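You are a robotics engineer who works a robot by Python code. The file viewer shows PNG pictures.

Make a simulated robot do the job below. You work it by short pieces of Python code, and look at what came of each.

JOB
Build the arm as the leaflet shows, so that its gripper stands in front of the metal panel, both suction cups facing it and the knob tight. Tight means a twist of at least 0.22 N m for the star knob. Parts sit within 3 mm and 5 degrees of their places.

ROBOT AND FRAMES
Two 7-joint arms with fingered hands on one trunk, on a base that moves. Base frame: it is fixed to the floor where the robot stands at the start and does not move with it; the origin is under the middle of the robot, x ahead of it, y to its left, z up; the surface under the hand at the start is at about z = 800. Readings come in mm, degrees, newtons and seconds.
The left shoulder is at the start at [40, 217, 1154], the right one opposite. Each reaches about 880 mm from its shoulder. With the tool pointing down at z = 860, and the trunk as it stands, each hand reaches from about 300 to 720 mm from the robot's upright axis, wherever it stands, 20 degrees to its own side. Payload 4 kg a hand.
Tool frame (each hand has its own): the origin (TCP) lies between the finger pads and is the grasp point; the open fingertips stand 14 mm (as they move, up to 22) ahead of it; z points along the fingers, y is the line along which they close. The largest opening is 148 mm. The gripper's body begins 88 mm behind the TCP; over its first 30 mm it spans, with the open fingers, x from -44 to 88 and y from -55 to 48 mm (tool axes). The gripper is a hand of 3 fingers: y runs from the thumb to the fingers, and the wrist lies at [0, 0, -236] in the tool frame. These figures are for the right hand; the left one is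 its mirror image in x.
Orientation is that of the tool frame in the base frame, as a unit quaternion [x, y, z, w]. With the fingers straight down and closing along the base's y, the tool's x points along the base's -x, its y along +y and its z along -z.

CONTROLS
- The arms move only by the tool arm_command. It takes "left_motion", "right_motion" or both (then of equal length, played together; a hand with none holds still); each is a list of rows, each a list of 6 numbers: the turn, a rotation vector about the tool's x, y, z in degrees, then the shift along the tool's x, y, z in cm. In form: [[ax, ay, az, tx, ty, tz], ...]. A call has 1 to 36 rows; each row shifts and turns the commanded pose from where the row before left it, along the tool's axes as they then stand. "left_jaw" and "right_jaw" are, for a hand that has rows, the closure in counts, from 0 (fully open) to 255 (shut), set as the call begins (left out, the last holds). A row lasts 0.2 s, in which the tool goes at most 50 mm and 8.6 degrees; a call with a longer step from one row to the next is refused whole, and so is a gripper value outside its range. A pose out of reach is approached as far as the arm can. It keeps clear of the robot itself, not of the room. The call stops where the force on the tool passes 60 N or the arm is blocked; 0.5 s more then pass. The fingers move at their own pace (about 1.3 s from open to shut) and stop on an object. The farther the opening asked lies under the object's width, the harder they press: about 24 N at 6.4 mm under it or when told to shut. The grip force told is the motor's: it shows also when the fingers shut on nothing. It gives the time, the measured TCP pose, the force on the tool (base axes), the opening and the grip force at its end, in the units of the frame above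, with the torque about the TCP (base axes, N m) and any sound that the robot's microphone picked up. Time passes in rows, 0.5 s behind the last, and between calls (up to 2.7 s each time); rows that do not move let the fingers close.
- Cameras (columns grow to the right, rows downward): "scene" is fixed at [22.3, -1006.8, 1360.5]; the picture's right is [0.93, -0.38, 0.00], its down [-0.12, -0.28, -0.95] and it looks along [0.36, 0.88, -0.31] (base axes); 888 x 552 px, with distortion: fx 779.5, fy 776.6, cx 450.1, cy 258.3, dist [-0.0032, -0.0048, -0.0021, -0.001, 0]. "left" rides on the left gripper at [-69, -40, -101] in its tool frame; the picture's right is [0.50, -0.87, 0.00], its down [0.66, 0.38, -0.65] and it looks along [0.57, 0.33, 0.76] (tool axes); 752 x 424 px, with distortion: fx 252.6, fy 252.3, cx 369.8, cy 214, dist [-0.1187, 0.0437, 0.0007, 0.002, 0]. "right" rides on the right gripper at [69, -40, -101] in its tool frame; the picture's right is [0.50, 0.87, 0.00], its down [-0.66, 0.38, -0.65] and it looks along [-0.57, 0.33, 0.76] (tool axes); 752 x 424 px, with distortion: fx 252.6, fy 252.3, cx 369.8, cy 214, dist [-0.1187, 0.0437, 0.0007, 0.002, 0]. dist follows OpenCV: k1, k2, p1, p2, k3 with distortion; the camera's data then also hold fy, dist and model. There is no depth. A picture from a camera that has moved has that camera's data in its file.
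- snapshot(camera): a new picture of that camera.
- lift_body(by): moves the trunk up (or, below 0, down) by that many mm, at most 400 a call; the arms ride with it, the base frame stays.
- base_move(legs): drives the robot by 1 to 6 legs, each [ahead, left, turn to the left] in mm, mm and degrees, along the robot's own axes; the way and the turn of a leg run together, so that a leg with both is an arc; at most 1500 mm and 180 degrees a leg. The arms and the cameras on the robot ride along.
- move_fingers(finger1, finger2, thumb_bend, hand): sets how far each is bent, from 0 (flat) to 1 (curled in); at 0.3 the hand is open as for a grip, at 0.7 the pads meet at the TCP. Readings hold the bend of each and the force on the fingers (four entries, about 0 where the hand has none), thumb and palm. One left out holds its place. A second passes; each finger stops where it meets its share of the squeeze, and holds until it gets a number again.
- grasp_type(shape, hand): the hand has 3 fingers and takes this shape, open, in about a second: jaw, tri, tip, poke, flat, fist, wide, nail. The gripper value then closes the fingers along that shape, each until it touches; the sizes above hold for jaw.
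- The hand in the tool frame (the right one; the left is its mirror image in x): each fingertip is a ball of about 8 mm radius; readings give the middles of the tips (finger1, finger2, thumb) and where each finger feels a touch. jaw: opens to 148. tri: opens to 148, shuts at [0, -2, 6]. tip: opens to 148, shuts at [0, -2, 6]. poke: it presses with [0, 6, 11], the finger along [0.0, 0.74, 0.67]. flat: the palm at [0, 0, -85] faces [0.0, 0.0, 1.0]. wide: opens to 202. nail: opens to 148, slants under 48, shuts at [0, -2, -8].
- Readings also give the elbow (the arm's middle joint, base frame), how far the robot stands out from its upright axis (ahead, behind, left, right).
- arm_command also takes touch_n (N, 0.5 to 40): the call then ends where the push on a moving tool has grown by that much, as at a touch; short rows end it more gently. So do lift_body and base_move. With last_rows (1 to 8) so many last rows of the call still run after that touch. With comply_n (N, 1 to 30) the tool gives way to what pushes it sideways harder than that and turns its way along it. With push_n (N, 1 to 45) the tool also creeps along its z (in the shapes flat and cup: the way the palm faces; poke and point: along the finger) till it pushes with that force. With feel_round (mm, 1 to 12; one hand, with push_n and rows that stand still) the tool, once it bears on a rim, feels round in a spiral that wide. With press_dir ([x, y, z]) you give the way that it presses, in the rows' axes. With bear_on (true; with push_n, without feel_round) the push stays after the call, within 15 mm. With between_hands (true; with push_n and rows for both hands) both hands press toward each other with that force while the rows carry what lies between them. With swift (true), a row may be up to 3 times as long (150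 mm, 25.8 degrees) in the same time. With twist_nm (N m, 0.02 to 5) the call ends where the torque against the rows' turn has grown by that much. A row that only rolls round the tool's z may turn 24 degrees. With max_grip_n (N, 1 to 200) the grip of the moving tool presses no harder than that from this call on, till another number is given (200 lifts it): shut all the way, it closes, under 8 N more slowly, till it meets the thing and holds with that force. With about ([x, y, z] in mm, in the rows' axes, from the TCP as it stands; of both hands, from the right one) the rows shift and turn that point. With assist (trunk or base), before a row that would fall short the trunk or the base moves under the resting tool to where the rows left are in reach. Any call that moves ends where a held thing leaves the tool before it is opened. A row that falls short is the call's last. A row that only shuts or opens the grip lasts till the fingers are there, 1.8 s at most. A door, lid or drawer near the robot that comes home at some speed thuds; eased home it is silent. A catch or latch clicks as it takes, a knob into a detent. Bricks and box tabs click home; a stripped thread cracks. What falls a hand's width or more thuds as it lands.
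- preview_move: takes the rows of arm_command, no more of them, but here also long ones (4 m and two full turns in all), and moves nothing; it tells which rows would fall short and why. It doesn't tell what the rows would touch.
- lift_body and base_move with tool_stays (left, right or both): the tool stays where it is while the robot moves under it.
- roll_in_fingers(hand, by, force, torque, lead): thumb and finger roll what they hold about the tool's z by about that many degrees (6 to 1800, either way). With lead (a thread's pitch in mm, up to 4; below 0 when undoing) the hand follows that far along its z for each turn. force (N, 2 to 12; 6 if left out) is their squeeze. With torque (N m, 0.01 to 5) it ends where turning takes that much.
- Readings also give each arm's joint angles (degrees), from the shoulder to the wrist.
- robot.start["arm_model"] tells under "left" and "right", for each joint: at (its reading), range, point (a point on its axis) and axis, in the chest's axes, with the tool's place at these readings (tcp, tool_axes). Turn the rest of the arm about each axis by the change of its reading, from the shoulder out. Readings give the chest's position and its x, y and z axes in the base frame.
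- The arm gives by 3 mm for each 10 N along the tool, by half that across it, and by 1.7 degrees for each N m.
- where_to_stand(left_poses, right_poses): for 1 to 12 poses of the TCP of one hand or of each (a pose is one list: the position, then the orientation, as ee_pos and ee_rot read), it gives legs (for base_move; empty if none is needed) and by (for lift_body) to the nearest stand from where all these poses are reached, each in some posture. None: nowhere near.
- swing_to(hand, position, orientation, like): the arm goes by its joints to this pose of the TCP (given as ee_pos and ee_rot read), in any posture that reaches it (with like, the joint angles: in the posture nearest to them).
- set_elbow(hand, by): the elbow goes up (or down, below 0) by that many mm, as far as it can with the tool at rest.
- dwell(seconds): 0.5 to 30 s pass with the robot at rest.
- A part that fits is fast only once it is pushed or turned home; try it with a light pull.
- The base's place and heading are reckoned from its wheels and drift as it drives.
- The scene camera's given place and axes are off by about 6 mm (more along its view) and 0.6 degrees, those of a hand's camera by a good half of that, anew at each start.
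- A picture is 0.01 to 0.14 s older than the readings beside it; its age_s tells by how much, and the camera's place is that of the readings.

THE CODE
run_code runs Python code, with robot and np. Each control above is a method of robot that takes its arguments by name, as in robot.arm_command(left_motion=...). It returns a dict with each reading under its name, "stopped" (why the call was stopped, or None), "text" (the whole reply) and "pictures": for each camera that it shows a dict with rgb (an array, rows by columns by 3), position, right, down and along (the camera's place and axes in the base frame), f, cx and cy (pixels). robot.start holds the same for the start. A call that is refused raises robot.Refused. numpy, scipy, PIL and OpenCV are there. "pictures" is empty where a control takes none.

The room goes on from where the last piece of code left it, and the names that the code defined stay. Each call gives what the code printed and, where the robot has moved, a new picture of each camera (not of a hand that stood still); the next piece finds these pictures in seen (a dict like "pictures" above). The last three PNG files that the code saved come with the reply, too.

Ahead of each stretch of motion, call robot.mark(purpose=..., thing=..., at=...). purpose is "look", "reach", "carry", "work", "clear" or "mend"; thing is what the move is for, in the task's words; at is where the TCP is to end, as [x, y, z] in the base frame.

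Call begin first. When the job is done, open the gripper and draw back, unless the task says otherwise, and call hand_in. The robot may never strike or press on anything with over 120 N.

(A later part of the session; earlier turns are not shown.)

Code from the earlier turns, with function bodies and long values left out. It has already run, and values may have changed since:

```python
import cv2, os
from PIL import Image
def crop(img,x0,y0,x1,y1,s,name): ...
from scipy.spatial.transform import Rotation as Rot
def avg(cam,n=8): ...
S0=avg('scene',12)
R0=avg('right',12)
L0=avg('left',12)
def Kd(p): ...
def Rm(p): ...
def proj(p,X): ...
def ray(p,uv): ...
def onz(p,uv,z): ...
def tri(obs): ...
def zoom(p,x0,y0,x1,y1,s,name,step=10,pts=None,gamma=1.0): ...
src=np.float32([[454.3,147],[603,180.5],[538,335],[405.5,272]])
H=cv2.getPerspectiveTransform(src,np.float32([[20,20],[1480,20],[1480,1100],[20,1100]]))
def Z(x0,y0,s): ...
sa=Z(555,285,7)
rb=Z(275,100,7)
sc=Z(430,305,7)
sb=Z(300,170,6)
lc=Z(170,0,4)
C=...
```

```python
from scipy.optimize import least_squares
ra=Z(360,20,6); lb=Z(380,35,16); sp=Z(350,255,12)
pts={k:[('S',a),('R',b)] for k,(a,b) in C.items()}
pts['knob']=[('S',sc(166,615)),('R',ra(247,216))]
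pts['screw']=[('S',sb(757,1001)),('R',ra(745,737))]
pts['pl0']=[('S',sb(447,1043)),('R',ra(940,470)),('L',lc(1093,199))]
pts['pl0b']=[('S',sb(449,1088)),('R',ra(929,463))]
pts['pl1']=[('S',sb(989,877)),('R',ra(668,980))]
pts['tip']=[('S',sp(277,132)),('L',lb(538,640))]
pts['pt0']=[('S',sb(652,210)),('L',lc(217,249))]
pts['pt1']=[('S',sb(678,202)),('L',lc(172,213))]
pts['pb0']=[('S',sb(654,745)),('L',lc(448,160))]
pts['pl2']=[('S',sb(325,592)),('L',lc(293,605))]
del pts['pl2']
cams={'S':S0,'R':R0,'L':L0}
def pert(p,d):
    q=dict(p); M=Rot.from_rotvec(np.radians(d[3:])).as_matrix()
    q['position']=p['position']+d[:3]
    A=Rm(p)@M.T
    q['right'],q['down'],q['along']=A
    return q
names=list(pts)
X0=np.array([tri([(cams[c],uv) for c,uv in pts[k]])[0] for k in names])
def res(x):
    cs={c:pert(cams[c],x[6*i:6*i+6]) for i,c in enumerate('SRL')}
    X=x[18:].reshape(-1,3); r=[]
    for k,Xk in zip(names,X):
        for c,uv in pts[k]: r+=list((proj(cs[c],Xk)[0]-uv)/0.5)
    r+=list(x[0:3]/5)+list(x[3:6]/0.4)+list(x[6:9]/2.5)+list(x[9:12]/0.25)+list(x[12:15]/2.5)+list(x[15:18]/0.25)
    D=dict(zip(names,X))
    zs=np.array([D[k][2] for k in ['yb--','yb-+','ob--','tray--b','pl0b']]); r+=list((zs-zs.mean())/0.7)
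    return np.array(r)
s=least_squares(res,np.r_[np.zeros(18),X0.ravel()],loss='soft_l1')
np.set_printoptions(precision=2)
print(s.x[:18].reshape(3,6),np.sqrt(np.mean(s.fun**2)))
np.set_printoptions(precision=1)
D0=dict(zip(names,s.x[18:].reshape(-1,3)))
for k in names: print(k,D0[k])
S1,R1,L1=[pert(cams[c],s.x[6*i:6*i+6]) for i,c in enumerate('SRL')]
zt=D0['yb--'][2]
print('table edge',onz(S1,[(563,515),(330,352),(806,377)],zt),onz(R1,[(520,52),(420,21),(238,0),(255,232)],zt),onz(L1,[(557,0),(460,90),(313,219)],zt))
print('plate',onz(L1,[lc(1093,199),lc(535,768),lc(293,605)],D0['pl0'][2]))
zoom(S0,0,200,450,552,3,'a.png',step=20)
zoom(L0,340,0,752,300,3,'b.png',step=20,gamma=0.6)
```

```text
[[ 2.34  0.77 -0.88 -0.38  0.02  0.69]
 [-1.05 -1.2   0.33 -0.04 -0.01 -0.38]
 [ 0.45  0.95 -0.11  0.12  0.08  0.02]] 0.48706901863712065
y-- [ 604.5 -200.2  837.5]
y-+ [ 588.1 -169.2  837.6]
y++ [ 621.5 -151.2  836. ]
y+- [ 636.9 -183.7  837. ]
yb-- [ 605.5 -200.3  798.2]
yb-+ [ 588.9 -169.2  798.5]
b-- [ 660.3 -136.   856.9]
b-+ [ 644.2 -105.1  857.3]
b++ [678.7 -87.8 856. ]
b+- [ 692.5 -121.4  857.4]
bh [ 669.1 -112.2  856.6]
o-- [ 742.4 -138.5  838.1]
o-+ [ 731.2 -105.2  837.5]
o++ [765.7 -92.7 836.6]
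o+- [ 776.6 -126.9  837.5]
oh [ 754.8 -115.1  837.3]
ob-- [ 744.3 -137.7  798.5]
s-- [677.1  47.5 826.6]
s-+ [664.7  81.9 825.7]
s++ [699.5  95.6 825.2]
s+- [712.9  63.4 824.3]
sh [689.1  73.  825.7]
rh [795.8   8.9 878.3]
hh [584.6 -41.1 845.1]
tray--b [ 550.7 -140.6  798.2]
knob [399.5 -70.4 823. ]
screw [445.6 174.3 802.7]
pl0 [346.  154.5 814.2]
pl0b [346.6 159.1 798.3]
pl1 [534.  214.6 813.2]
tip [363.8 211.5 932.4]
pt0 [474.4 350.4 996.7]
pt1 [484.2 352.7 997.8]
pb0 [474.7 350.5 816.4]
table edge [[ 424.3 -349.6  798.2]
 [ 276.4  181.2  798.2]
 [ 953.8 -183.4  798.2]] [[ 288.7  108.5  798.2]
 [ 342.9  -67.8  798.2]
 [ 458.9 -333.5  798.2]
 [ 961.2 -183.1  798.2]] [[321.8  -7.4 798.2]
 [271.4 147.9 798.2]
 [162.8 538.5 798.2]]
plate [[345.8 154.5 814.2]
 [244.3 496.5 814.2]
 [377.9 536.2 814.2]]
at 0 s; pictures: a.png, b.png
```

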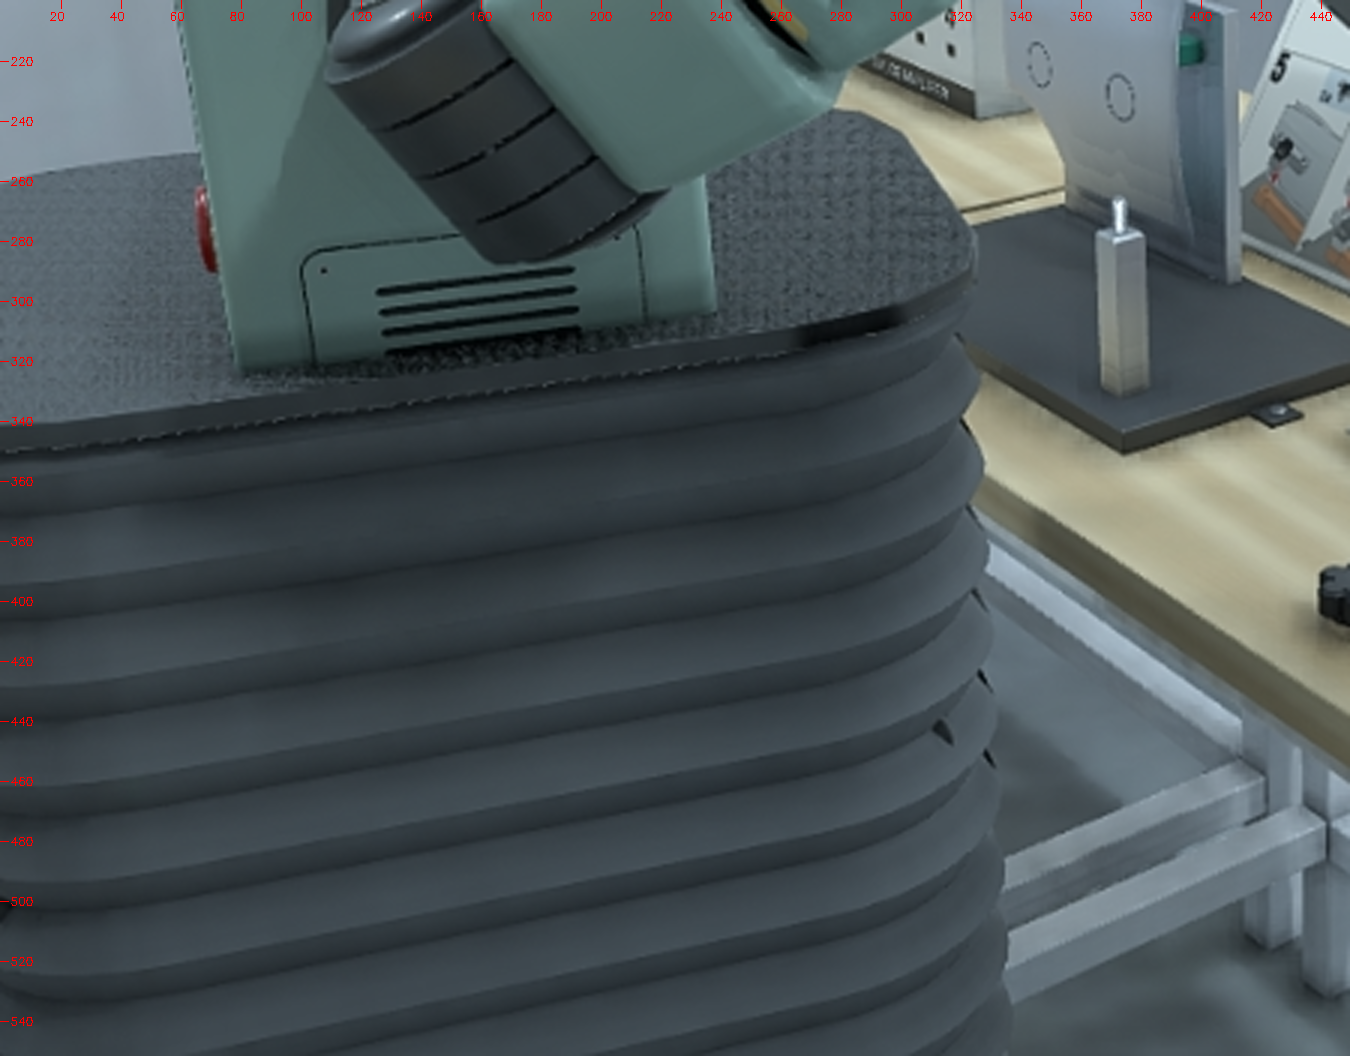

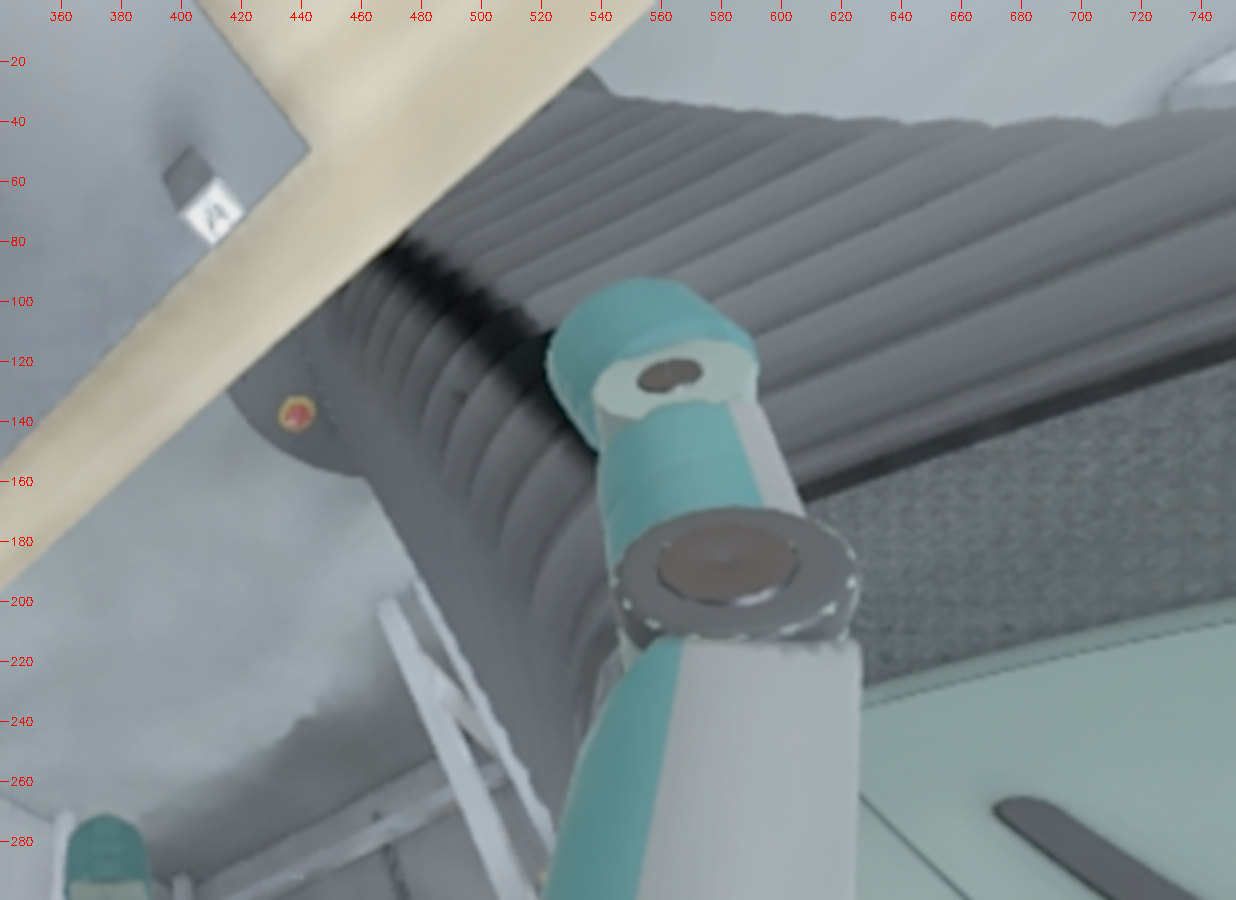

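```python
TH=16.6
def toT(X,th=None):
    th=np.radians(TH if th is None else th); X=np.atleast_2d(X)
    return np.c_[X[:,0]*np.cos(th)+X[:,1]*np.sin(th),-X[:,0]*np.sin(th)+X[:,1]*np.cos(th),X[:,2]].squeeze()
def frT(X): return toT(X,-TH)
for z in (1020,1040,1060,1080,1100):
    print(z,'L front',onz(L1,[(608,166),(751,120)],z).ravel(),'S side',onz(S1,[(0,341),(280,303),(325,282),(300,243),(280,236)],z)[:,:2].ravel())
zt=798.3
for k in ['bh','oh','sh','rh','hh','knob','tip','pt0','pb0','pl0','pl1']: print(k,toT(D0[k]))
print('leaflet', toT(tri([(S1,(603,180.5)),(R1,(401,324))])[0]), toT(onz(S1,[(538,335),(608,311.5)],zt)))
print('cupR top',toT(tri([(S1,sc(985,452)),(R1,rb(400,230))])[0]),'cupL top',toT(tri([(S1,sc(277,117)),(R1,ra(530,826))])[0]))
print('cupR lip top',toT(tri([(S1,sc(1120,392)),(R1,rb(385,375))])[0]))
print('box top',toT(tri([(S1,sc(607,186)),(R1,ra(198,785))])[0]))
print('box corners',toT(onz(S1,[sc(604,222),sc(504,182),sc(605,150),sc(710,190)],868)))
print('cup corners',toT(onz(S1,[sc(990,484),sc(912,450),sc(978,420),sc(1058,452)],846)))
print('tray',toT(onz(S1,[sc(970,748),sc(157,315),sc(1220,641)],zt)))
print('panel',toT(onz(L1,[lc(291,353),lc(263,425)],1005)))
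zoom(S0,330,0,570,180,5,'a.png',step=20)
```

```text
1020 L front [ 209.6   69.1 1020.   204.9  -24.5 1020. ] S side [-139.2 -137.4  153.2 -132.4  219.3  -79.5  222.9  100.6  201.7  147.7]
1040 L front [ 230.6   83.1 1040.   226.4   -1.9 1040. ] S side [-129.6 -188.5  145.7 -183.9  207.8 -134.1  211.2   35.4  191.3   79.7]
1060 L front [ 251.7   97.1 1060.   247.8   20.7 1060. ] S side [-119.9 -239.7  138.1 -235.3  196.4 -188.7  199.6  -29.7  180.8   11.8]
1080 L front [ 272.7  111.2 1080.   269.2   43.4 1080. ] S side [-110.3 -290.8  130.5 -286.8  184.9 -243.2  187.9  -94.9  170.4  -56.2]
1100 L front [ 293.7  125.2 1100.   290.7   66.  1100. ] S side [-100.6 -342.   122.9 -338.2  173.4 -297.8  176.2 -160.1  160.  -124.1]
bh [ 609.2 -298.7  856.6]
oh [ 690.4 -326.   837.3]
sh [ 681.2 -126.9  825.7]
rh [ 765.2 -218.8  878.3]
hh [ 548.5 -206.4  845.1]
knob [ 362.8 -181.6  823. ]
tip [409.   98.7 932.4]
pt0 [554.7 200.3 996.7]
pb0 [555.1 200.3 816.4]
pl0 [375.8  49.2 814.2]
pl1 [573.   53.1 813.2]
leaflet [ 788.2  -69.9 1058. ] [[643.  -69.4 798.3]
 [826.3 -71.7 798.3]]
cupR top [ 509.3 -271.1  850.7] cupL top [507.  -42.6 851.2]
cupR lip top [ 552.  -269.4  851.1]
box top [ 508.7 -156.4  872.1]
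box corners [[ 500.  -163.6  868. ]
 [ 497.3 -133.4  868. ]
 [ 527.7 -133.9  868. ]
 [ 530.8 -165.2  868. ]]
cup corners [[ 506.4 -275.6  846. ]
 [ 505.  -254.5  846. ]
 [ 526.5 -253.   846. ]
 [ 528.6 -274.1  846. ]]
tray [[ 486.4 -292.4  798.3]
 [ 484.9  -23.5  798.3]
 [ 562.2 -293.2  798.3]]
panel [[ 530.4  205.3 1005. ]
 [ 528.1  224.5 1005. ]]
at 0 s; pictures: a.png
```

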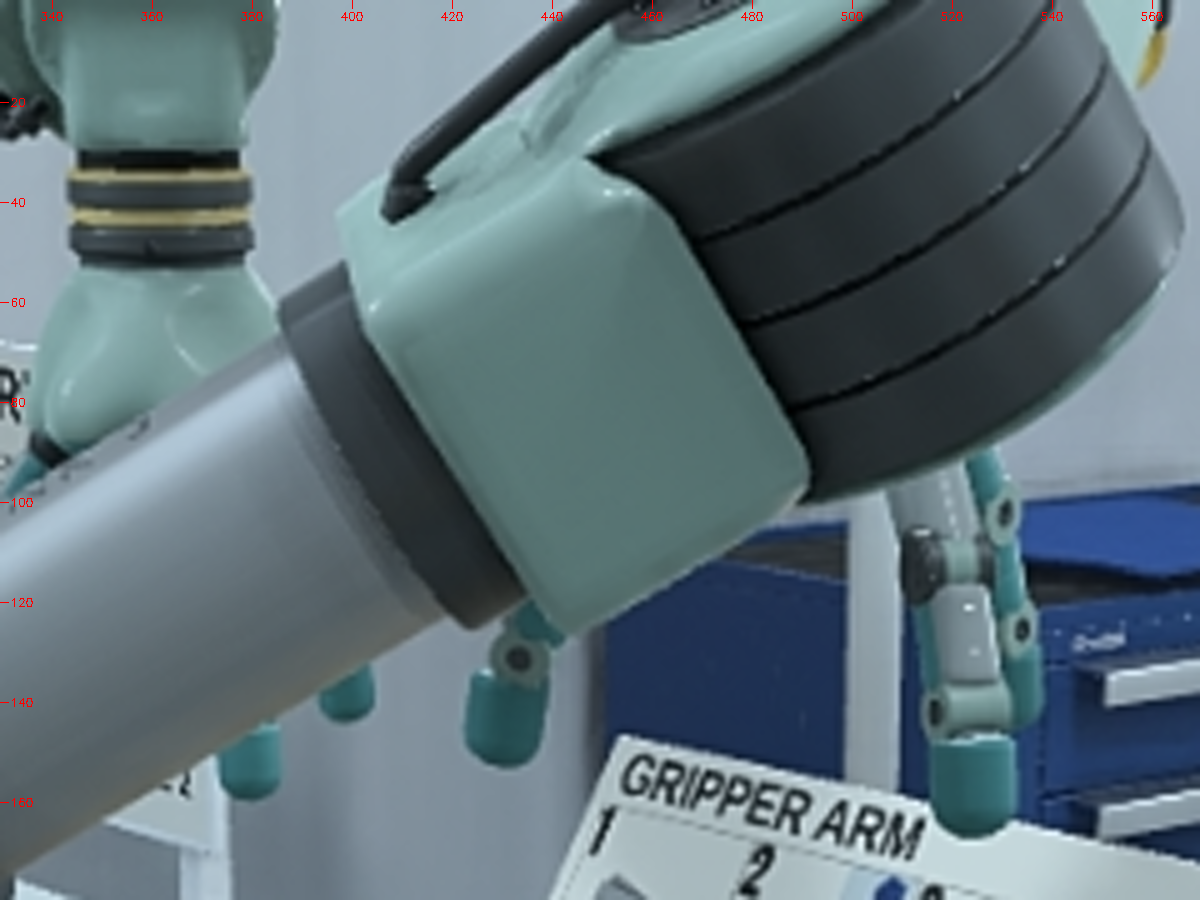

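```python
import time
def Rdown(psi):
    a=np.radians(psi); y=np.array([np.cos(a),np.sin(a),0]); z=np.array([0,0,-1.]); x=np.cross(y,z)
    return np.c_[x,y,z]
def Rz(a): return Rot.from_euler('z',a,degrees=True).as_matrix()
job=[((609,-299,848),99.5),((409,99,1000),90),((409,99,866),90),((690,-326,826),92.6),((690,-326,930),92.6),((363,-182,817),90),((509,-156,865),120),((409,299,990),120),((509,-271,843),120),((507,-43,843),120),((448,349,990),120),((448,349,945),120)]
def poses_for(stand=None):
    out=[]
    for p,psi in job:
        if stand is None:
            X=frT(np.array(p,float)); R=Rdown(psi+TH)
        else:
            u,v,al=stand
            X=Rz(-al)@(np.array(p,float)-[u,v,0]); R=Rdown(psi-al)
        out.append(list(X)+list(Rot.from_matrix(R).as_quat()))
    return [[float(a) for a in o] for o in out]
t=time.time()
r=robot.where_to_stand(right_poses=poses_for()); print(r['text'],time.time()-t)
for st in [(60,100,0),(55,80,10),(50,80,15),(50,110,15),(45,90,22)]:
    r=robot.where_to_stand(right_poses=poses_for(st)); print(st,r['text'],time.time()-t)
AM=robot.start['arm_model']
def fk(q,side='right'):
    m=AM[side]; R=np.eye(3); t=np.zeros(3); P=[]
    for i in range(7):
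        a=np.array(m['axis'][i]); a=a/np.linalg.norm(a); p=np.array(m['point'][i])
        P.append(R@p+t)
        Ri=Rot.from_rotvec(a*np.radians(q[i]-m['at'][i])).as_matrix()
        t=t+R@(p-Ri@p); R=R@Ri
    return R@np.array(m['tcp'])+t, R@np.array(m['tool_axes']).T, np.array(P)
print(fk(AM['right']['at'])[:2])
```

```text
legs: [[0.0, 0.0, 60.0]]
by: 100.0 0.5039265155792236
(60, 100, 0) legs: [[0.0, 0.0, 15.0]]
by: 100.0 0.9538953304290771
(55, 80, 10) legs: [[0.0, 0.0, 15.0]]
by: 100.0 1.3508942127227783
(50, 80, 15) legs: [[0.0, 0.0, 15.0]]
by: 100.0 1.7258403301239014
(50, 110, 15) legs: [[75.0, 0.0, 0.0], [0.0, 0.0, 30.0]]
by: -300.0 2.037036418914795
(45, 90, 22) legs: []
by: 100.0 2.3618290424346924
(array([ 430.2, -106.3,   41.7]), array([[-1.,  0.,  0.],
       [ 0.,  1.,  0.],
       [-0.,  0., -1.]]))
at 0 s; pictures: scene
```

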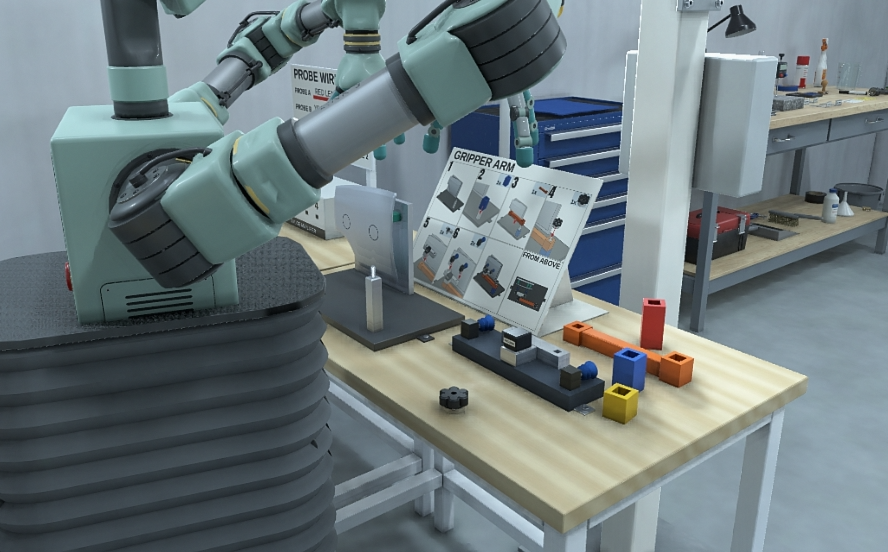

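```python
RNG=np.array(AM['right']['range'])
def ik(Xc,Rc,q0,side='right',wm=0.02):
    def f(q):
        p,R,_=fk(q,side)
        mid=RNG.mean(1); half=(RNG[:,1]-RNG[:,0])/2
        mg=np.minimum(q-RNG[:,0],RNG[:,1]-q)
        return np.r_[p-Xc,np.degrees(Rot.from_matrix(R@Rc.T).as_rotvec())*3,0.002*(q-q0),wm*np.maximum(0,35-mg)]
    s=least_squares(f,np.clip(q0,RNG[:,0]+1,RNG[:,1]-1),bounds=(RNG[:,0],RNG[:,1]))
    return s.x,np.linalg.norm(s.fun[:6])
qs=np.array(AM['right']['at'])
np.set_printoptions(precision=0)
for st,by in [((55,80,12),0),((48,70,20),0),((48,70,20),60),((45,50,28),60)]:
    print(st,by)
    for (p,psi),po in zip(job,poses_for(st)):
        q,e=ik(np.array(po[:3])-[5,-2,1153.7+by],Rot.from_quat(po[3:]).as_matrix(),qs)
        print('  ',p,psi,q,round(e,1),'elbow',fk(q)[2][3]+[5,-2,1153.7+by], robot.where_to_stand(right_poses=[po])['text'].replace('\n',' '))
np.set_printoptions(precision=1)
```

```text
(55, 80, 12) 0
   (609, -299, 848) 99.5 [  89.   69. -102.   89. -118.   92.   85.] 0.0 elbow [ 198. -550. 1146.] legs: [] by: 0.0
   (409, 99, 1000) 90 [  87.   20.  -70.  125. -133.  137.  156.] 0.0 elbow [ 394. -317. 1147.] legs: [] by: 0.0
   (409, 99, 866) 90 [  71.   22.  -80.  126. -148.  128.  157.] 0.0 elbow [ 374. -329. 1050.] legs: [] by: 0.0
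   (690, -326, 826) 92.6 [  83.   56.  -97.   58. -114.   92.   74.] 0.0 elbow [ 265. -507. 1122.] legs: [[75.0, -75.0, 0.0]] by: 0.0
   (690, -326, 930) 92.6 [  97.   58. -101.   61. -118.  106.   69.] 0.0 elbow [ 258. -513. 1176.] legs: [[75.0, -75.0, 0.0]] by: 0.0
   (363, -182, 817) 90 [  29.   75.  -49.  144. -146.  110.  130.] 10.9 elbow [ 115. -565. 1060.] legs: [] by: 100.0
   (509, -156, 865) 120 [  90.   65. -102.  122. -125.   96.  100.] 0.0 elbow [ 221. -538. 1150.] legs: [] by: 0.0
   (409, 299, 990) 120 [ 100.   -8.  -89.   88. -114.  109.  133.] 0.0 elbow [ 391. -139. 1221.] legs: [] by: 0.0
   (509, -271, 843) 120 [  93.   79. -108.  115. -123.   90.   82.] 0.0 elbow [ 137. -573. 1150.] legs: [] by: 0.0
   (507, -43, 843) 120 [  84.   47.  -98.  119. -129.   98.  115.] 0.0 elbow [ 308. -468. 1124.] legs: [] by: 0.0
   (448, 349, 990) 120 [ 100.  -16.  -90.   67. -117.  111.  119.] 0.0 elbow [ 378.  -91. 1214.] legs: [[0.0, 75.0, 0.0]] by: 0.0
   (448, 349, 945) 120 [  94.  -16.  -90.   69. -122.  110.  121.] 0.0 elbow [ 383.  -92. 1177.] legs: [[0.0, 75.0, 0.0]] by: 0.0
(48, 70, 20) 0
   (609, -299, 848) 99.5 [  93.   80. -107.   94. -117.   91.   87.] 0.0 elbow [ 132. -574. 1150.] legs: [] by: 0.0
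   (409, 99, 1000) 90 [  86.   26.  -67.  129. -133.  140.  159.] 0.0 elbow [ 379. -358. 1141.] legs: [] by: 0.0
   (409, 99, 866) 90 [  69.   29.  -77.  130. -150.  130.  160.] 0.0 elbow [ 355. -369. 1043.] legs: [] by: 0.0
   (690, -326, 826) 92.6 [  84.   68. -100.   66. -112.   89.   78.] 0.0 elbow [ 201. -548. 1132.] legs: [[75.0, -75.0, 0.0]] by: 0.0
   (690, -326, 930) 92.6 [ 100.   70. -103.   69. -119.  106.   72.] 0.0 elbow [ 191. -553. 1174.] legs: [[75.0, -75.0, 0.0]] by: 0.0
   (363, -182, 817) 90 [   4.   84.  -30.  144. -137.   96.  138.] 21.6 elbow [  70. -581. 1105.] legs: [] by: 100.0
   (509, -156, 865) 120 [  92.   75. -105.  126. -126.   96.  102.] 0.0 elbow [ 162. -565. 1152.] legs: [] by: 0.0
   (409, 299, 990) 120 [  99.   -0.  -89.   92. -116.  111.  137.] 0.0 elbow [ 400. -187. 1216.] legs: [] by: 0.0
   (509, -271, 843) 120 [  96.   90. -112.  119. -125.   92.   82.] 0.0 elbow [  67. -585. 1146.] legs: [] by: 0.0
   (507, -43, 843) 120 [  85.   56. -100.  124. -129.   96.  120.] 0.0 elbow [ 266. -507. 1130.] legs: [] by: 0.0
   (448, 349, 990) 120 [  99.   -7.  -90.   72. -118.  112.  123.] 0.0 elbow [ 394. -143. 1212.] legs: [[0.0, 75.0, 0.0]] by: 0.0
   (448, 349, 945) 120 [  93.   -7.  -90.   74. -122.  110.  125.] 0.0 elbow [ 398. -144. 1176.] legs: [[0.0, 75.0, 0.0]] by: 0.0
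(48, 70, 20) 60
   (609, -299, 848) 99.5 [  83.   77. -107.   91. -114.   79.   92.] 0.0 elbow [ 146. -570. 1194.] legs: [] by: 0.0
   (409, 99, 1000) 90 [  78.   28.  -71.  131. -140.  136.  160.] 0.0 elbow [ 372. -363. 1155.] legs: [] by: 0.0
   (409, 99, 866) 90 [  63.   30.  -82.  127. -154.  123.  161.] 0.0 elbow [ 339. -374. 1069.] legs: [] by: 0.0
   (690, -326, 826) 92.6 [  74.   65.  -97.   61. -108.   81.   79.] 0.0 elbow [ 213. -539. 1162.] legs: [[75.0, -75.0, 0.0]] by: 0.0
   (690, -326, 930) 92.6 [  91.   70. -101.   68. -115.   96.   76.] 0.0 elbow [ 195. -552. 1211.] legs: [[75.0, -75.0, 0.0]] by: 0.0
   (363, -182, 817) 90 [   4.   79.  -42.  144. -156.   93.  145.] 2.3 elbow [  69. -574. 1127.] legs: [] by: 100.0
   (509, -156, 865) 120 [  84.   73. -107.  123. -129.   86.  108.] 0.0 elbow [ 173. -560. 1193.] legs: [] by: 0.0
   (409, 299, 990) 120 [  90.   -0.  -89.   93. -126.  112.  137.] 0.0 elbow [ 405. -187. 1218.] legs: [] by: 0.0
   (509, -271, 843) 120 [  85.   87. -112.  115. -125.   78.   89.] 0.0 elbow [  87. -583. 1199.] legs: [] by: 0.0
   (507, -43, 843) 120 [  85.   53. -112.  120. -130.   82.  127.] 0.0 elbow [ 279. -496. 1184.] legs: [] by: 0.0
   (448, 349, 990) 120 [  91.   -7.  -90.   74. -124.  110.  126.] 0.0 elbow [ 399. -145. 1224.] legs: [[0.0, 75.0, 0.0]] by: 0.0
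   (448, 349, 945) 120 [  86.   -7.  -90.   74. -129.  108.  126.] 0.0 elbow [ 398. -144. 1188.] legs: [[0.0, 75.0, 0.0]] by: 0.0
(45, 50, 28) 60
   (609, -299, 848) 99.5 [  87.   88. -112.   96. -115.   77.   96.] 0.0 elbow [  81. -583. 1201.] legs: [] by: 0.0
   (409, 99, 1000) 90 [  76.   33.  -68.  134. -141.  138.  164.] 0.0 elbow [ 356. -393. 1149.] legs: [] by: 0.0
   (409, 99, 866) 90 [  59.   35.  -78.  130. -158.  126.  163.] 0.0 elbow [ 317. -403. 1059.] legs: [] by: 0.0
   (690, -326, 826) 92.6 [  77.   76. -104.   69. -104.   75.   86.] 0.0 elbow [ 150. -568. 1181.] legs: [[0.0, -75.0, 0.0]] by: 0.0
   (690, -326, 930) 92.6 [  95.   81. -106.   76. -115.   95.   81.] 0.0 elbow [ 124. -576. 1213.] legs: [[0.0, -75.0, 0.0]] by: 0.0
   (363, -182, 817) 90 [ -23.   85.  -23.  144. -151.   81.  156.] 14.1 elbow [  49. -582. 1164.] legs: [] by: 100.0
   (509, -156, 865) 120 [  87.   82. -112.  128. -130.   84.  113.] 0.0 elbow [ 121. -577. 1199.] legs: [] by: 0.0
   (409, 299, 990) 120 [  88.    6.  -86.   96. -130.  116.  139.] 0.0 elbow [ 406. -228. 1205.] legs: [] by: 0.0
   (509, -271, 843) 120 [  83.   97. -112.  120. -126.   76.   93.] 0.0 elbow [  24. -585. 1205.] legs: [] by: 0.0
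   (507, -43, 843) 120 [  85.   61. -113.  125. -132.   82.  132.] 0.0 elbow [ 240. -526. 1185.] legs: [] by: 0.0
   (448, 349, 990) 120 [  91.    0.  -90.   77. -124.  110.  130.] 0.0 elbow [ 405. -189. 1223.] legs: [[0.0, 75.0, 0.0]] by: 0.0
   (448, 349, 945) 120 [  86.   -0.  -90.   77. -128.  108.  131.] 0.0 elbow [ 404. -189. 1188.] legs: [[0.0, 75.0, 0.0]] by: 0.0
at 0 s; pictures: scene
```

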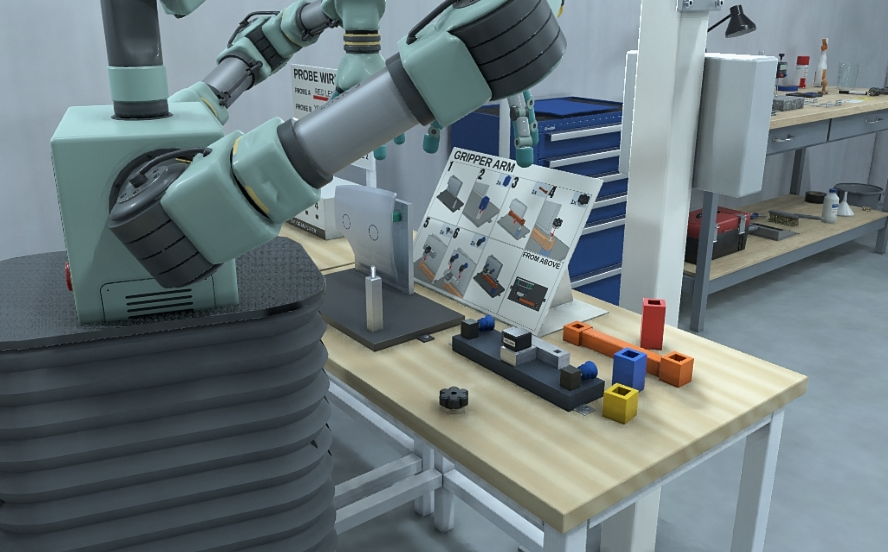

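```python
robot.mark(purpose='reach',thing='blue sleeve',at=[669,-112,850])
r=robot.base_move(legs=[[41,99,28.5]])
print(r['text'])
```

```text
t: 2.3
left_ee_pos: [217.8, 509.4, 1136.7]
left_ee_rot: [-0.243, 0.97, -0.001, -0.001]
left_force: [-0.2, 0.3, -0.3]
left_ft_torque: [-0.04, -0.03, 0.03]
left_finger_gap: 147.8
left_finger_force: 0.1
left_shape: jaw
left_bend: [0.3, 0.3, 0.3]
left_finger forces: [0.0, 0.0, 0.0, 0.1, 0.0, 0.0]
left_fingertips: [[-71.1, 40.8, 6.1], [70.5, 41.3, 6.4], [0.6, -81.7, 5.9]]
left_joint angles: [123.4, 54.1, -88.7, 116.8, -108.5, 133.6, -72.2]
left_elbow: [-6.2, 652.4, 1286.0]
right_ee_pos: [453.0, 219.1, 1190.8]
right_ee_rot: [-0.243, 0.97, -0.001, -0.001]
right_force: [0.0, 0.6, 0.5]
right_ft_torque: [0.01, -0.03, -0.01]
right_finger_gap: 147.8
right_finger_force: 0.1
right_shape: jaw
right_bend: [0.3, 0.3, 0.3]
right_finger forces: [0.0, 0.1, 0.0, 0.0, 0.0, 0.1]
right_fingertips: [[71.3, 40.7, 5.8], [-70.7, 40.6, 5.9], [0.2, -82.4, 5.9]]
right_joint angles: [122.2, 25.6, -85.9, 92.0, -109.1, 134.2, 112.1]
right_elbow: [469.3, -45.8, 1339.5]
trunk travel left (down, up): [-325.0, 181.0]
robot x, y, heading: [17.8, 100.3, 28.1]
stands out: [523.0, 276.0, 563.0, 411.0]
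chest position: [20.9, 107.0, 1153.0]
chest axes: [[0.8811, 0.473, -0.0042], [-0.473, 0.8811, -0.0016], [0.0029, 0.0035, 1.0]]
at 2 s; pictures: scene, right, left
```

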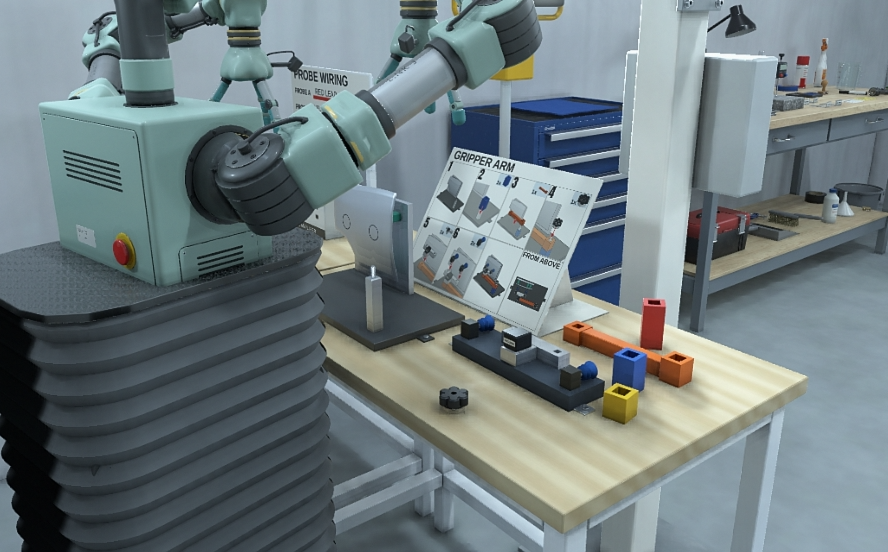

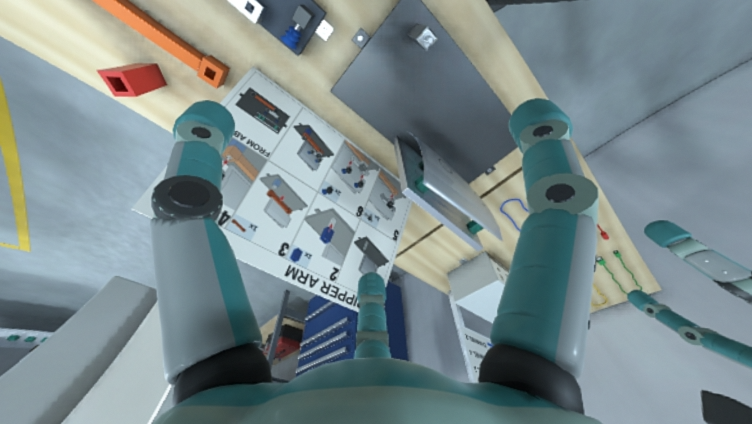

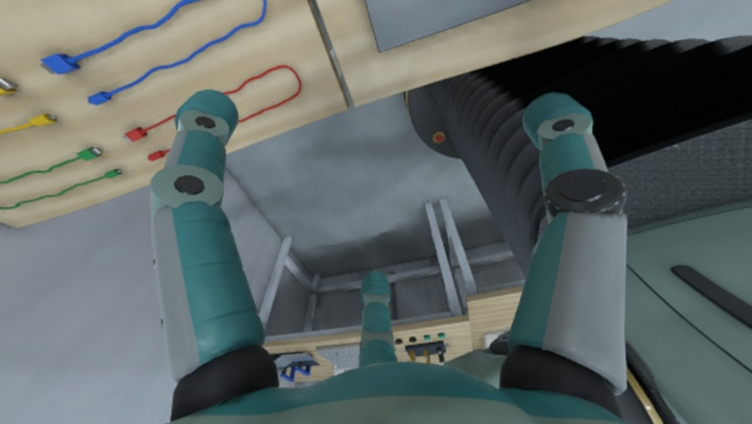

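```python
def avg(cam,n=8):
    ims=[];ps=[]
    for i in range(n):
        r=robot.snapshot(camera=cam)
        p=r['pictures'][cam]
        ims.append(p['rgb'].astype(np.float32)); ps.append(p['position'])
    p=dict(p); p['rgb']=np.clip(np.mean(ims,0)+0.5,0,255).astype(np.uint8)
    p['pstd']=float(np.std(ps,0).max())
    return p
last=r
RA=avg('right',12); print(RA['pstd'],RA['position'])
RA['ee']=(np.array(last['right_ee_pos']),Rot.from_quat(last['right_ee_rot']).as_matrix())
src=np.float32([[363,312],[133,211],[255,68],[415,185]])
H=cv2.getPerspectiveTransform(src,np.float32([[330,20],[1400,20],[1400,1100],[30,1100]]))
Image.fromarray(cv2.warpPerspective(RA['rgb'],H,(1450,1120),flags=cv2.INTER_LANCZOS4)).save('a.png')
zoom(RA,390,5,460,70,14,'b.png',step=5,pts=proj(RA,[D0['tip']]))
zoom(RA,320,0,520,260,4,'c.png',step=20,pts=proj(RA,[D0[k] for k in ['tip','screw','pl1','pt0','pt1','pb0']]))
```

```text
2.2737367544323206e-13 [ 412.   152.8 1293.1]
at 2 s; pictures: a.png, b.png, c.png
```

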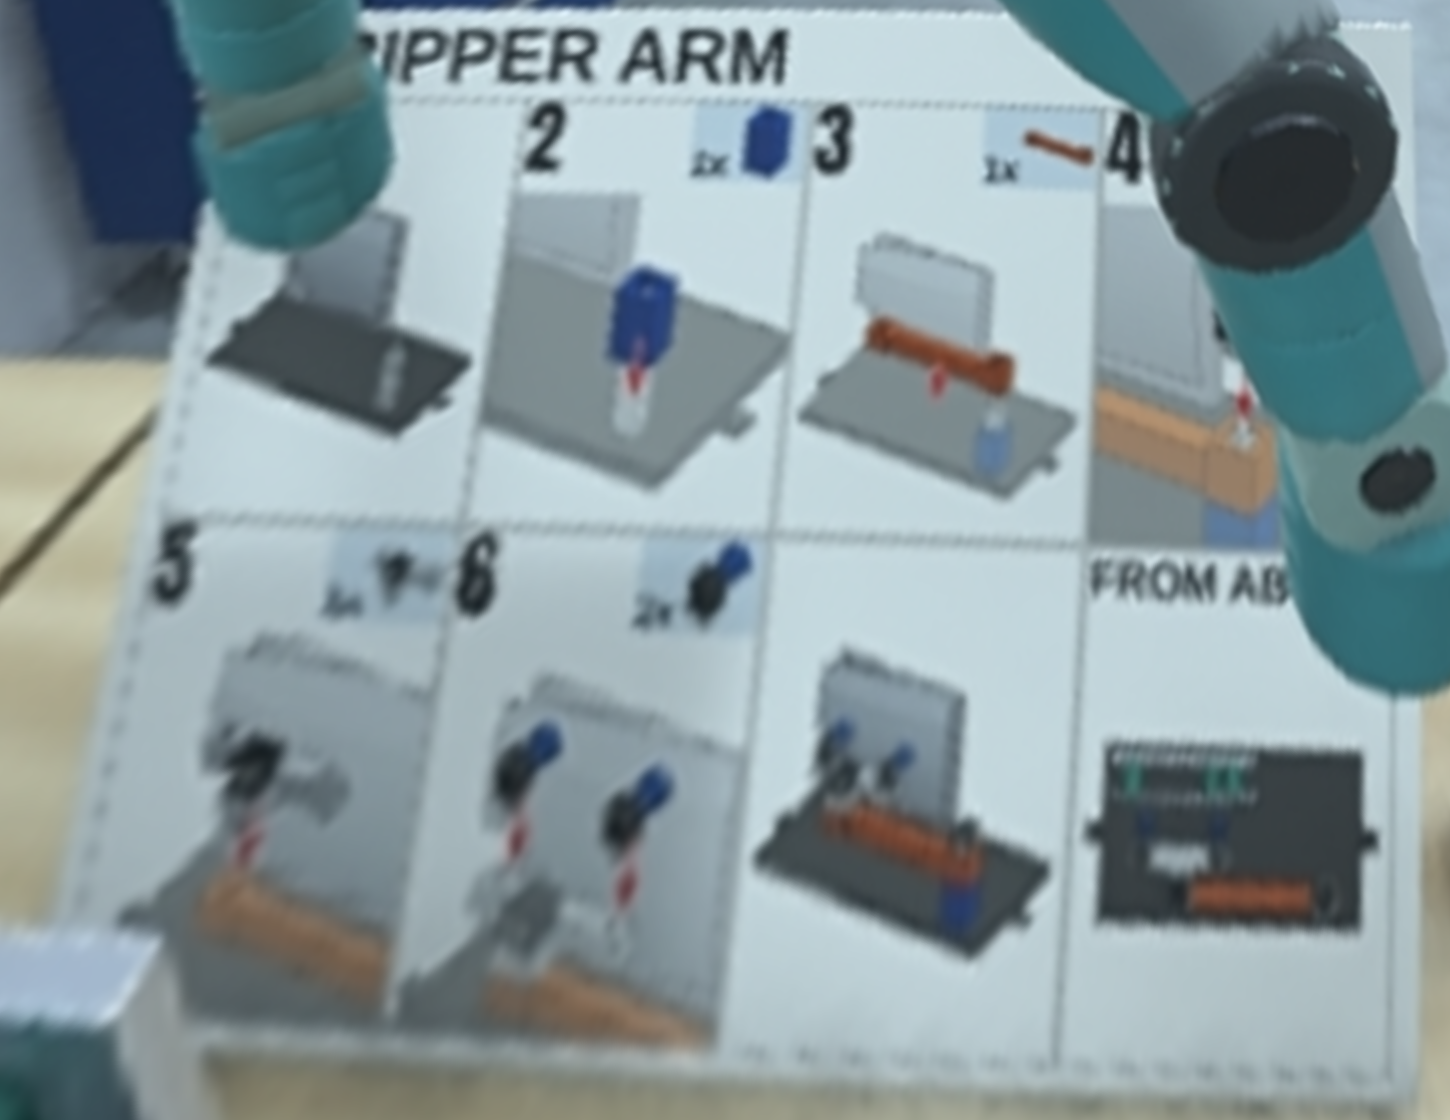

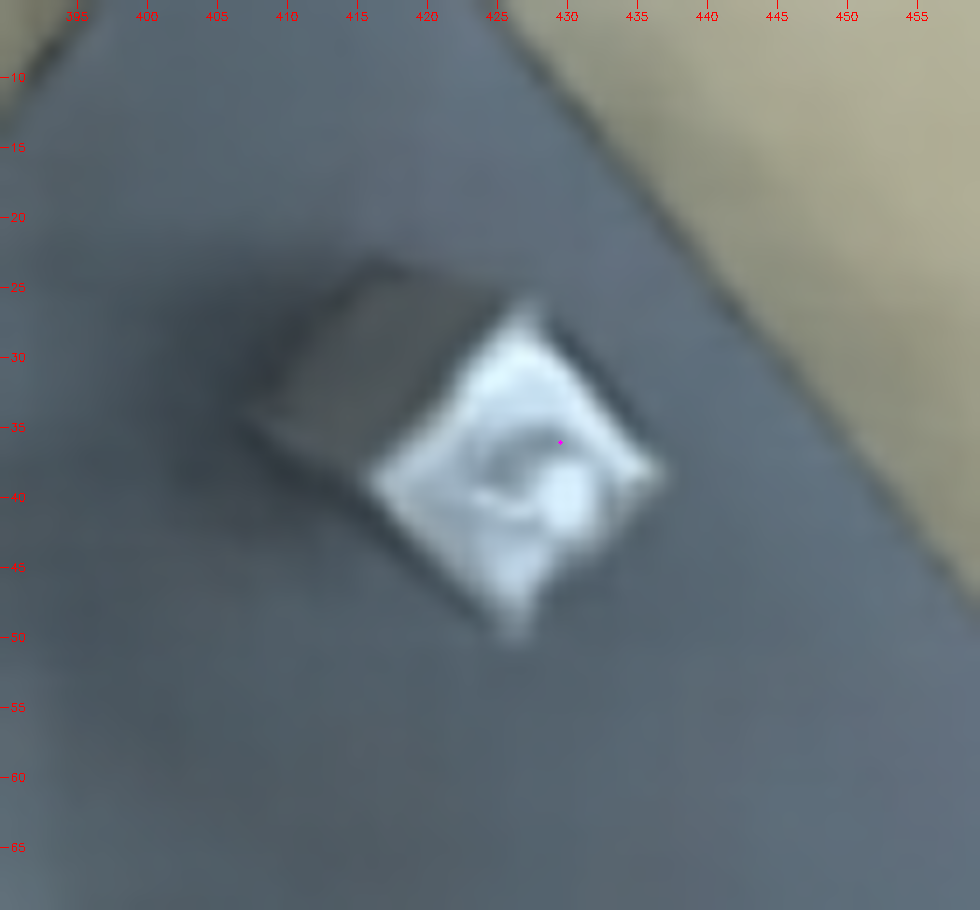

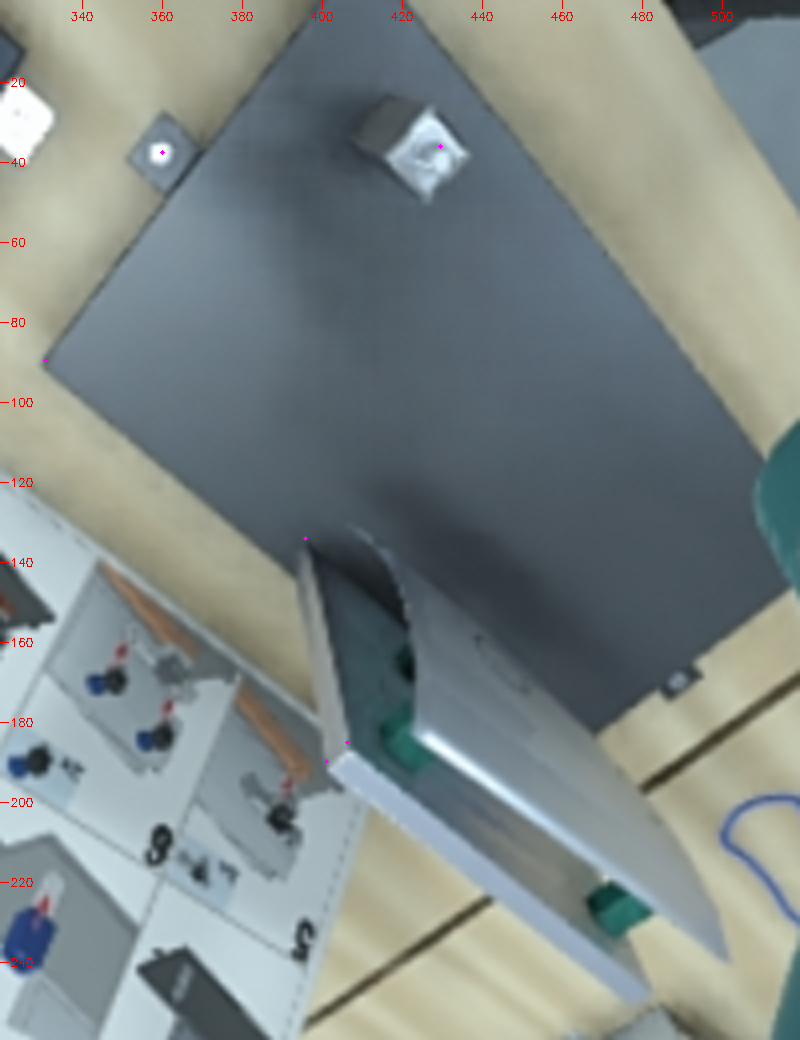

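```python
from scipy.interpolate import CubicSpline, PchipInterpolator
from scipy.spatial.transform import Slerp
def pose(side='right',r=None):
    r=last if r is None else r
    return np.array(r[side+'_ee_pos'],float),Rot.from_quat(r[side+'_ee_rot']).as_matrix()
def RT(psi): return Rdown(psi+TH)
def PT(u,v,z): return frT(np.array([u,v,z],float))
def curve(p0,R0_,wps,Rend,rfrac=(0,1),rv=None):
    P=np.array([p0]+list(wps),float)
    # rounded polyline (quadratic blends)
    if len(P)==2: pts=np.linspace(P[0],P[1],200)
    else:
        pts=[P[0]]
        for i in range(1,len(P)-1):
            la=np.linalg.norm(P[i]-P[i-1]); lb_=np.linalg.norm(P[i+1]-P[i]); d=min(la*0.5,lb_*0.5,90)
            a=P[i]+(P[i-1]-P[i])/la*d; b=P[i]+(P[i+1]-P[i])/lb_*d
            pts+=list(np.linspace(pts[-1],a,30)[1:])
            for t in np.linspace(0,1,40)[1:]: pts.append((1-t)**2*a+2*t*(1-t)*P[i]+t*t*b)
        pts+=list(np.linspace(pts[-1],P[-1],30)[1:]); pts=np.array(pts)
    s=np.r_[0,np.cumsum(np.linalg.norm(np.diff(pts,axis=0),axis=1)+1e-9)]; L=s[-1]
    w=Rot.from_matrix(R0_.T@Rend).as_rotvec() if rv is None else rv
    def f(x):
        p=np.array([np.interp(x*L,s,pts[:,k]) for k in range(3)])
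        y=np.clip((x-rfrac[0])/(rfrac[1]-rfrac[0]),0,1)
        return p,R0_@Rot.from_rotvec(w*y).as_matrix()
    return f,L,np.degrees(np.linalg.norm(w))/(rfrac[1]-rfrac[0])
def prof(n):
    v=np.minimum(1,np.minimum((np.arange(n)+1)/2.5,(n-np.arange(n))/3.5)); return np.r_[0,np.cumsum(v)]/v.sum()
def nrows(L,A,vmax,amax=8.0):
    for n in range(1,60):
        d=np.diff(prof(n)).max()
        if d*L<=vmax and d*A<=amax: return n
def rows_of(f,xs):
    out=[];p,R=f(xs[0])
    for x in xs[1:]:
        p2,R2=f(x)
        out.append([float(a) for a in np.r_[np.degrees(Rot.from_matrix(R.T@R2).as_rotvec()),R.T@(p2-p)/10]]); p,R=p2,R2
    return out
def plan(wps,Rend,side='right',vmax=42,n=None,rfrac=(0,1),start=None,rv=None):
    p0,R0_=pose(side) if start is None else start
    f,L,A=curve(p0,R0_,wps,Rend,rfrac,rv)
    return rows_of(f,prof(n or nrows(L,A,vmax)))
def show(r=None,side='right'):
    r=last if r is None else r
    p,R=pose(side,r); Rt=Rz(-TH)@R
    print('t',r['t'],'stopped',r['stopped'],'| T',np.round(toT(p),1),'psi %.2f'%np.degrees(np.arctan2(Rt[1,1],Rt[0,1])),'tilt(u,v) %.2f %.2f'%tuple(np.degrees(Rt[:2,2])),
      '| F',np.round(toT(np.array(r[side+'_force'])),1),'M',np.round(toT(np.array(r[side+'_ft_torque'])),2).tolist(),'gap',r[side+'_finger_gap'],'grip',r[side+'_finger_force'])
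    print('   tips',r[side+'_fingertips'],'ff',r[side+'_finger forces'],'q',r[side+'_joint angles'],'chest',r['chest position'],'base',r['robot x, y, heading'])
    for l in r['text'].split('\n'):
        if not l.startswith(('t:','left_','right_','trunk travel','robot x','stands out','chest ')) or 'touch' in l: print('   >',l)
def cmd(**k):
    global last
    last=robot.arm_command(**k); show(side='right' if 'right_motion' in k else 'left'); return last
def jaw(g): return int(round(255*(1-g/148.)))
# left hand: out of the way, its camera toward the assembly
def lookpose(cam,target,off=4):
    d=np.array(target,float)-cam; hd=np.degrees(np.arctan2(d[1],d[0])); el=np.degrees(np.arctan2(-d[2],np.hypot(d[0],d[1])))
    R=Rdown(hd-60); tilt=(90-el)-(40.6-off)
    ax=np.array([np.sin(np.radians(hd)),-np.cos(np.radians(hd)),0])
    R=Rot.from_rotvec(ax*np.radians(tilt)).as_matrix()@R
    return cam-R@np.array([-69,-40,-101.]),R
Lp,LR=lookpose(PT(235,605,1085),PT(420,280,915))
print(toT(Lp),Rz(-TH)@LR)
lrows=plan([Lp],LR,'left'); 
rrows=plan([PT(560,-200,1120),PT(609,-299,925)],RT(99.5),n=len(lrows))
print(len(lrows))
print(robot.preview_move(left_motion=lrows,right_motion=rrows)['text'])
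```

```text
[ 293.6  501.8 1035.2] [[ 0.8 -0.5  0.2]
 [-0.4 -0.8 -0.4]
 [ 0.4  0.2 -0.9]]
20
every row is in reach
left fingertips at the last pose, as now bent (base frame): [[64.0, 535.0, 1012.0], [191.0, 512.0, 1072.0], [163.0, 637.0, 1013.0]]
right fingertips at the last pose, as now bent (base frame): [[588.0, -108.0, 920.0], [715.0, -45.0, 920.0], [706.0, -187.0, 920.0]]
at 2 s; pictures: scene
```

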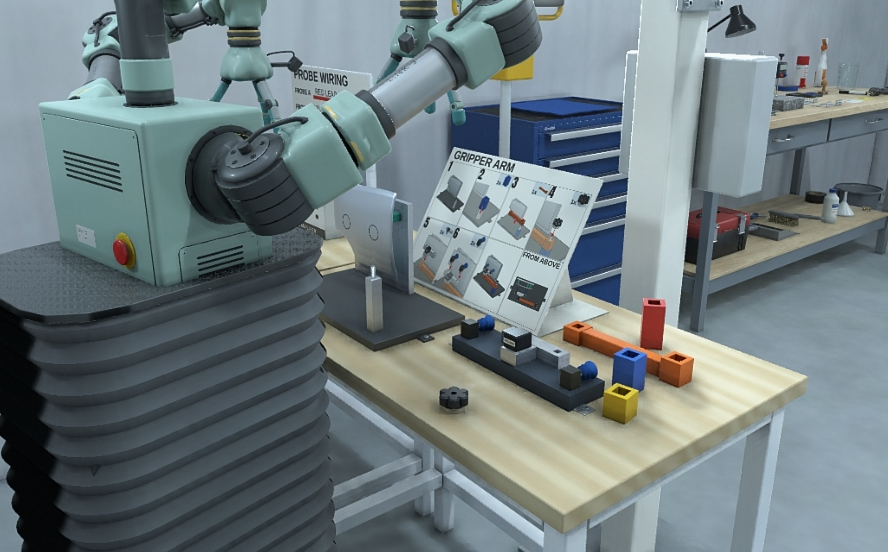

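```python
robot.mark(purpose='reach',thing='blue sleeve',at=[float(a) for a in PT(609,-299,925)])
cmd(left_motion=lrows,right_motion=rrows,right_jaw=jaw(62)); show(side='left')
def grab(cam='right',n=8):
    p=avg(cam,n)
    if cam!='scene': p['ee']=pose(cam)
    return p
RB=grab(); LB=grab('left')
zoom(RB,230,0,530,260,4,'a.png',step=20,pts=proj(RB,[D0[k] for k in ['b--','b-+','b++','b+-','o--','o-+','o++','o+-']]))
```

```text
t 7.6 stopped None | T [ 610.8 -301.   925.3] psi 99.64 tilt(u,v) 0.10 -0.24 | F [-0.9  0.3 -0.6] M [0.02, -0.01, 0.01] gap 62.3 grip 0.0
   tips [[34.2, 20.0, 6.7], [-33.9, 19.8, 6.2], [-0.1, -38.5, 5.9]] ff [0.1, 0.0, 0.0, 0.0, 0.0, 0.1] q [101.1, 69.2, -104.0, 86.0, -119.1, 104.8, 75.2] chest [19.4, 104.8, 1153.5] base [17.8, 100.2, 28.1]
   > left joints allow a turn about the tool's z of: [220.0, -110.0]
   > right joints allow a turn about the tool's z of: [100.0, -250.0]
t 7.6 stopped None | T [ 292.4  501.2 1037.1] psi -123.64 tilt(u,v) 13.65 -23.99 | F [-0.1 -0.5  0. ] M [-0.0, 0.02, -0.01] gap 147.8 grip 0.1
   tips [[-71.1, 40.8, 6.1], [70.5, 41.3, 6.4], [0.6, -81.7, 5.9]] ff [0.0, 0.0, 0.0, 0.0, 0.0, 0.0] q [94.4, 93.0, -74.7, 125.9, -91.7, 99.2, 53.3] chest [19.4, 104.8, 1153.5] base [17.8, 100.2, 28.1]
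   > left joints allow a turn about the tool's z of: [220.0, -110.0]
   > right joints allow a turn about the tool's z of: [100.0, -250.0]
at 8 s; pictures: scene, right, left, a.png
```

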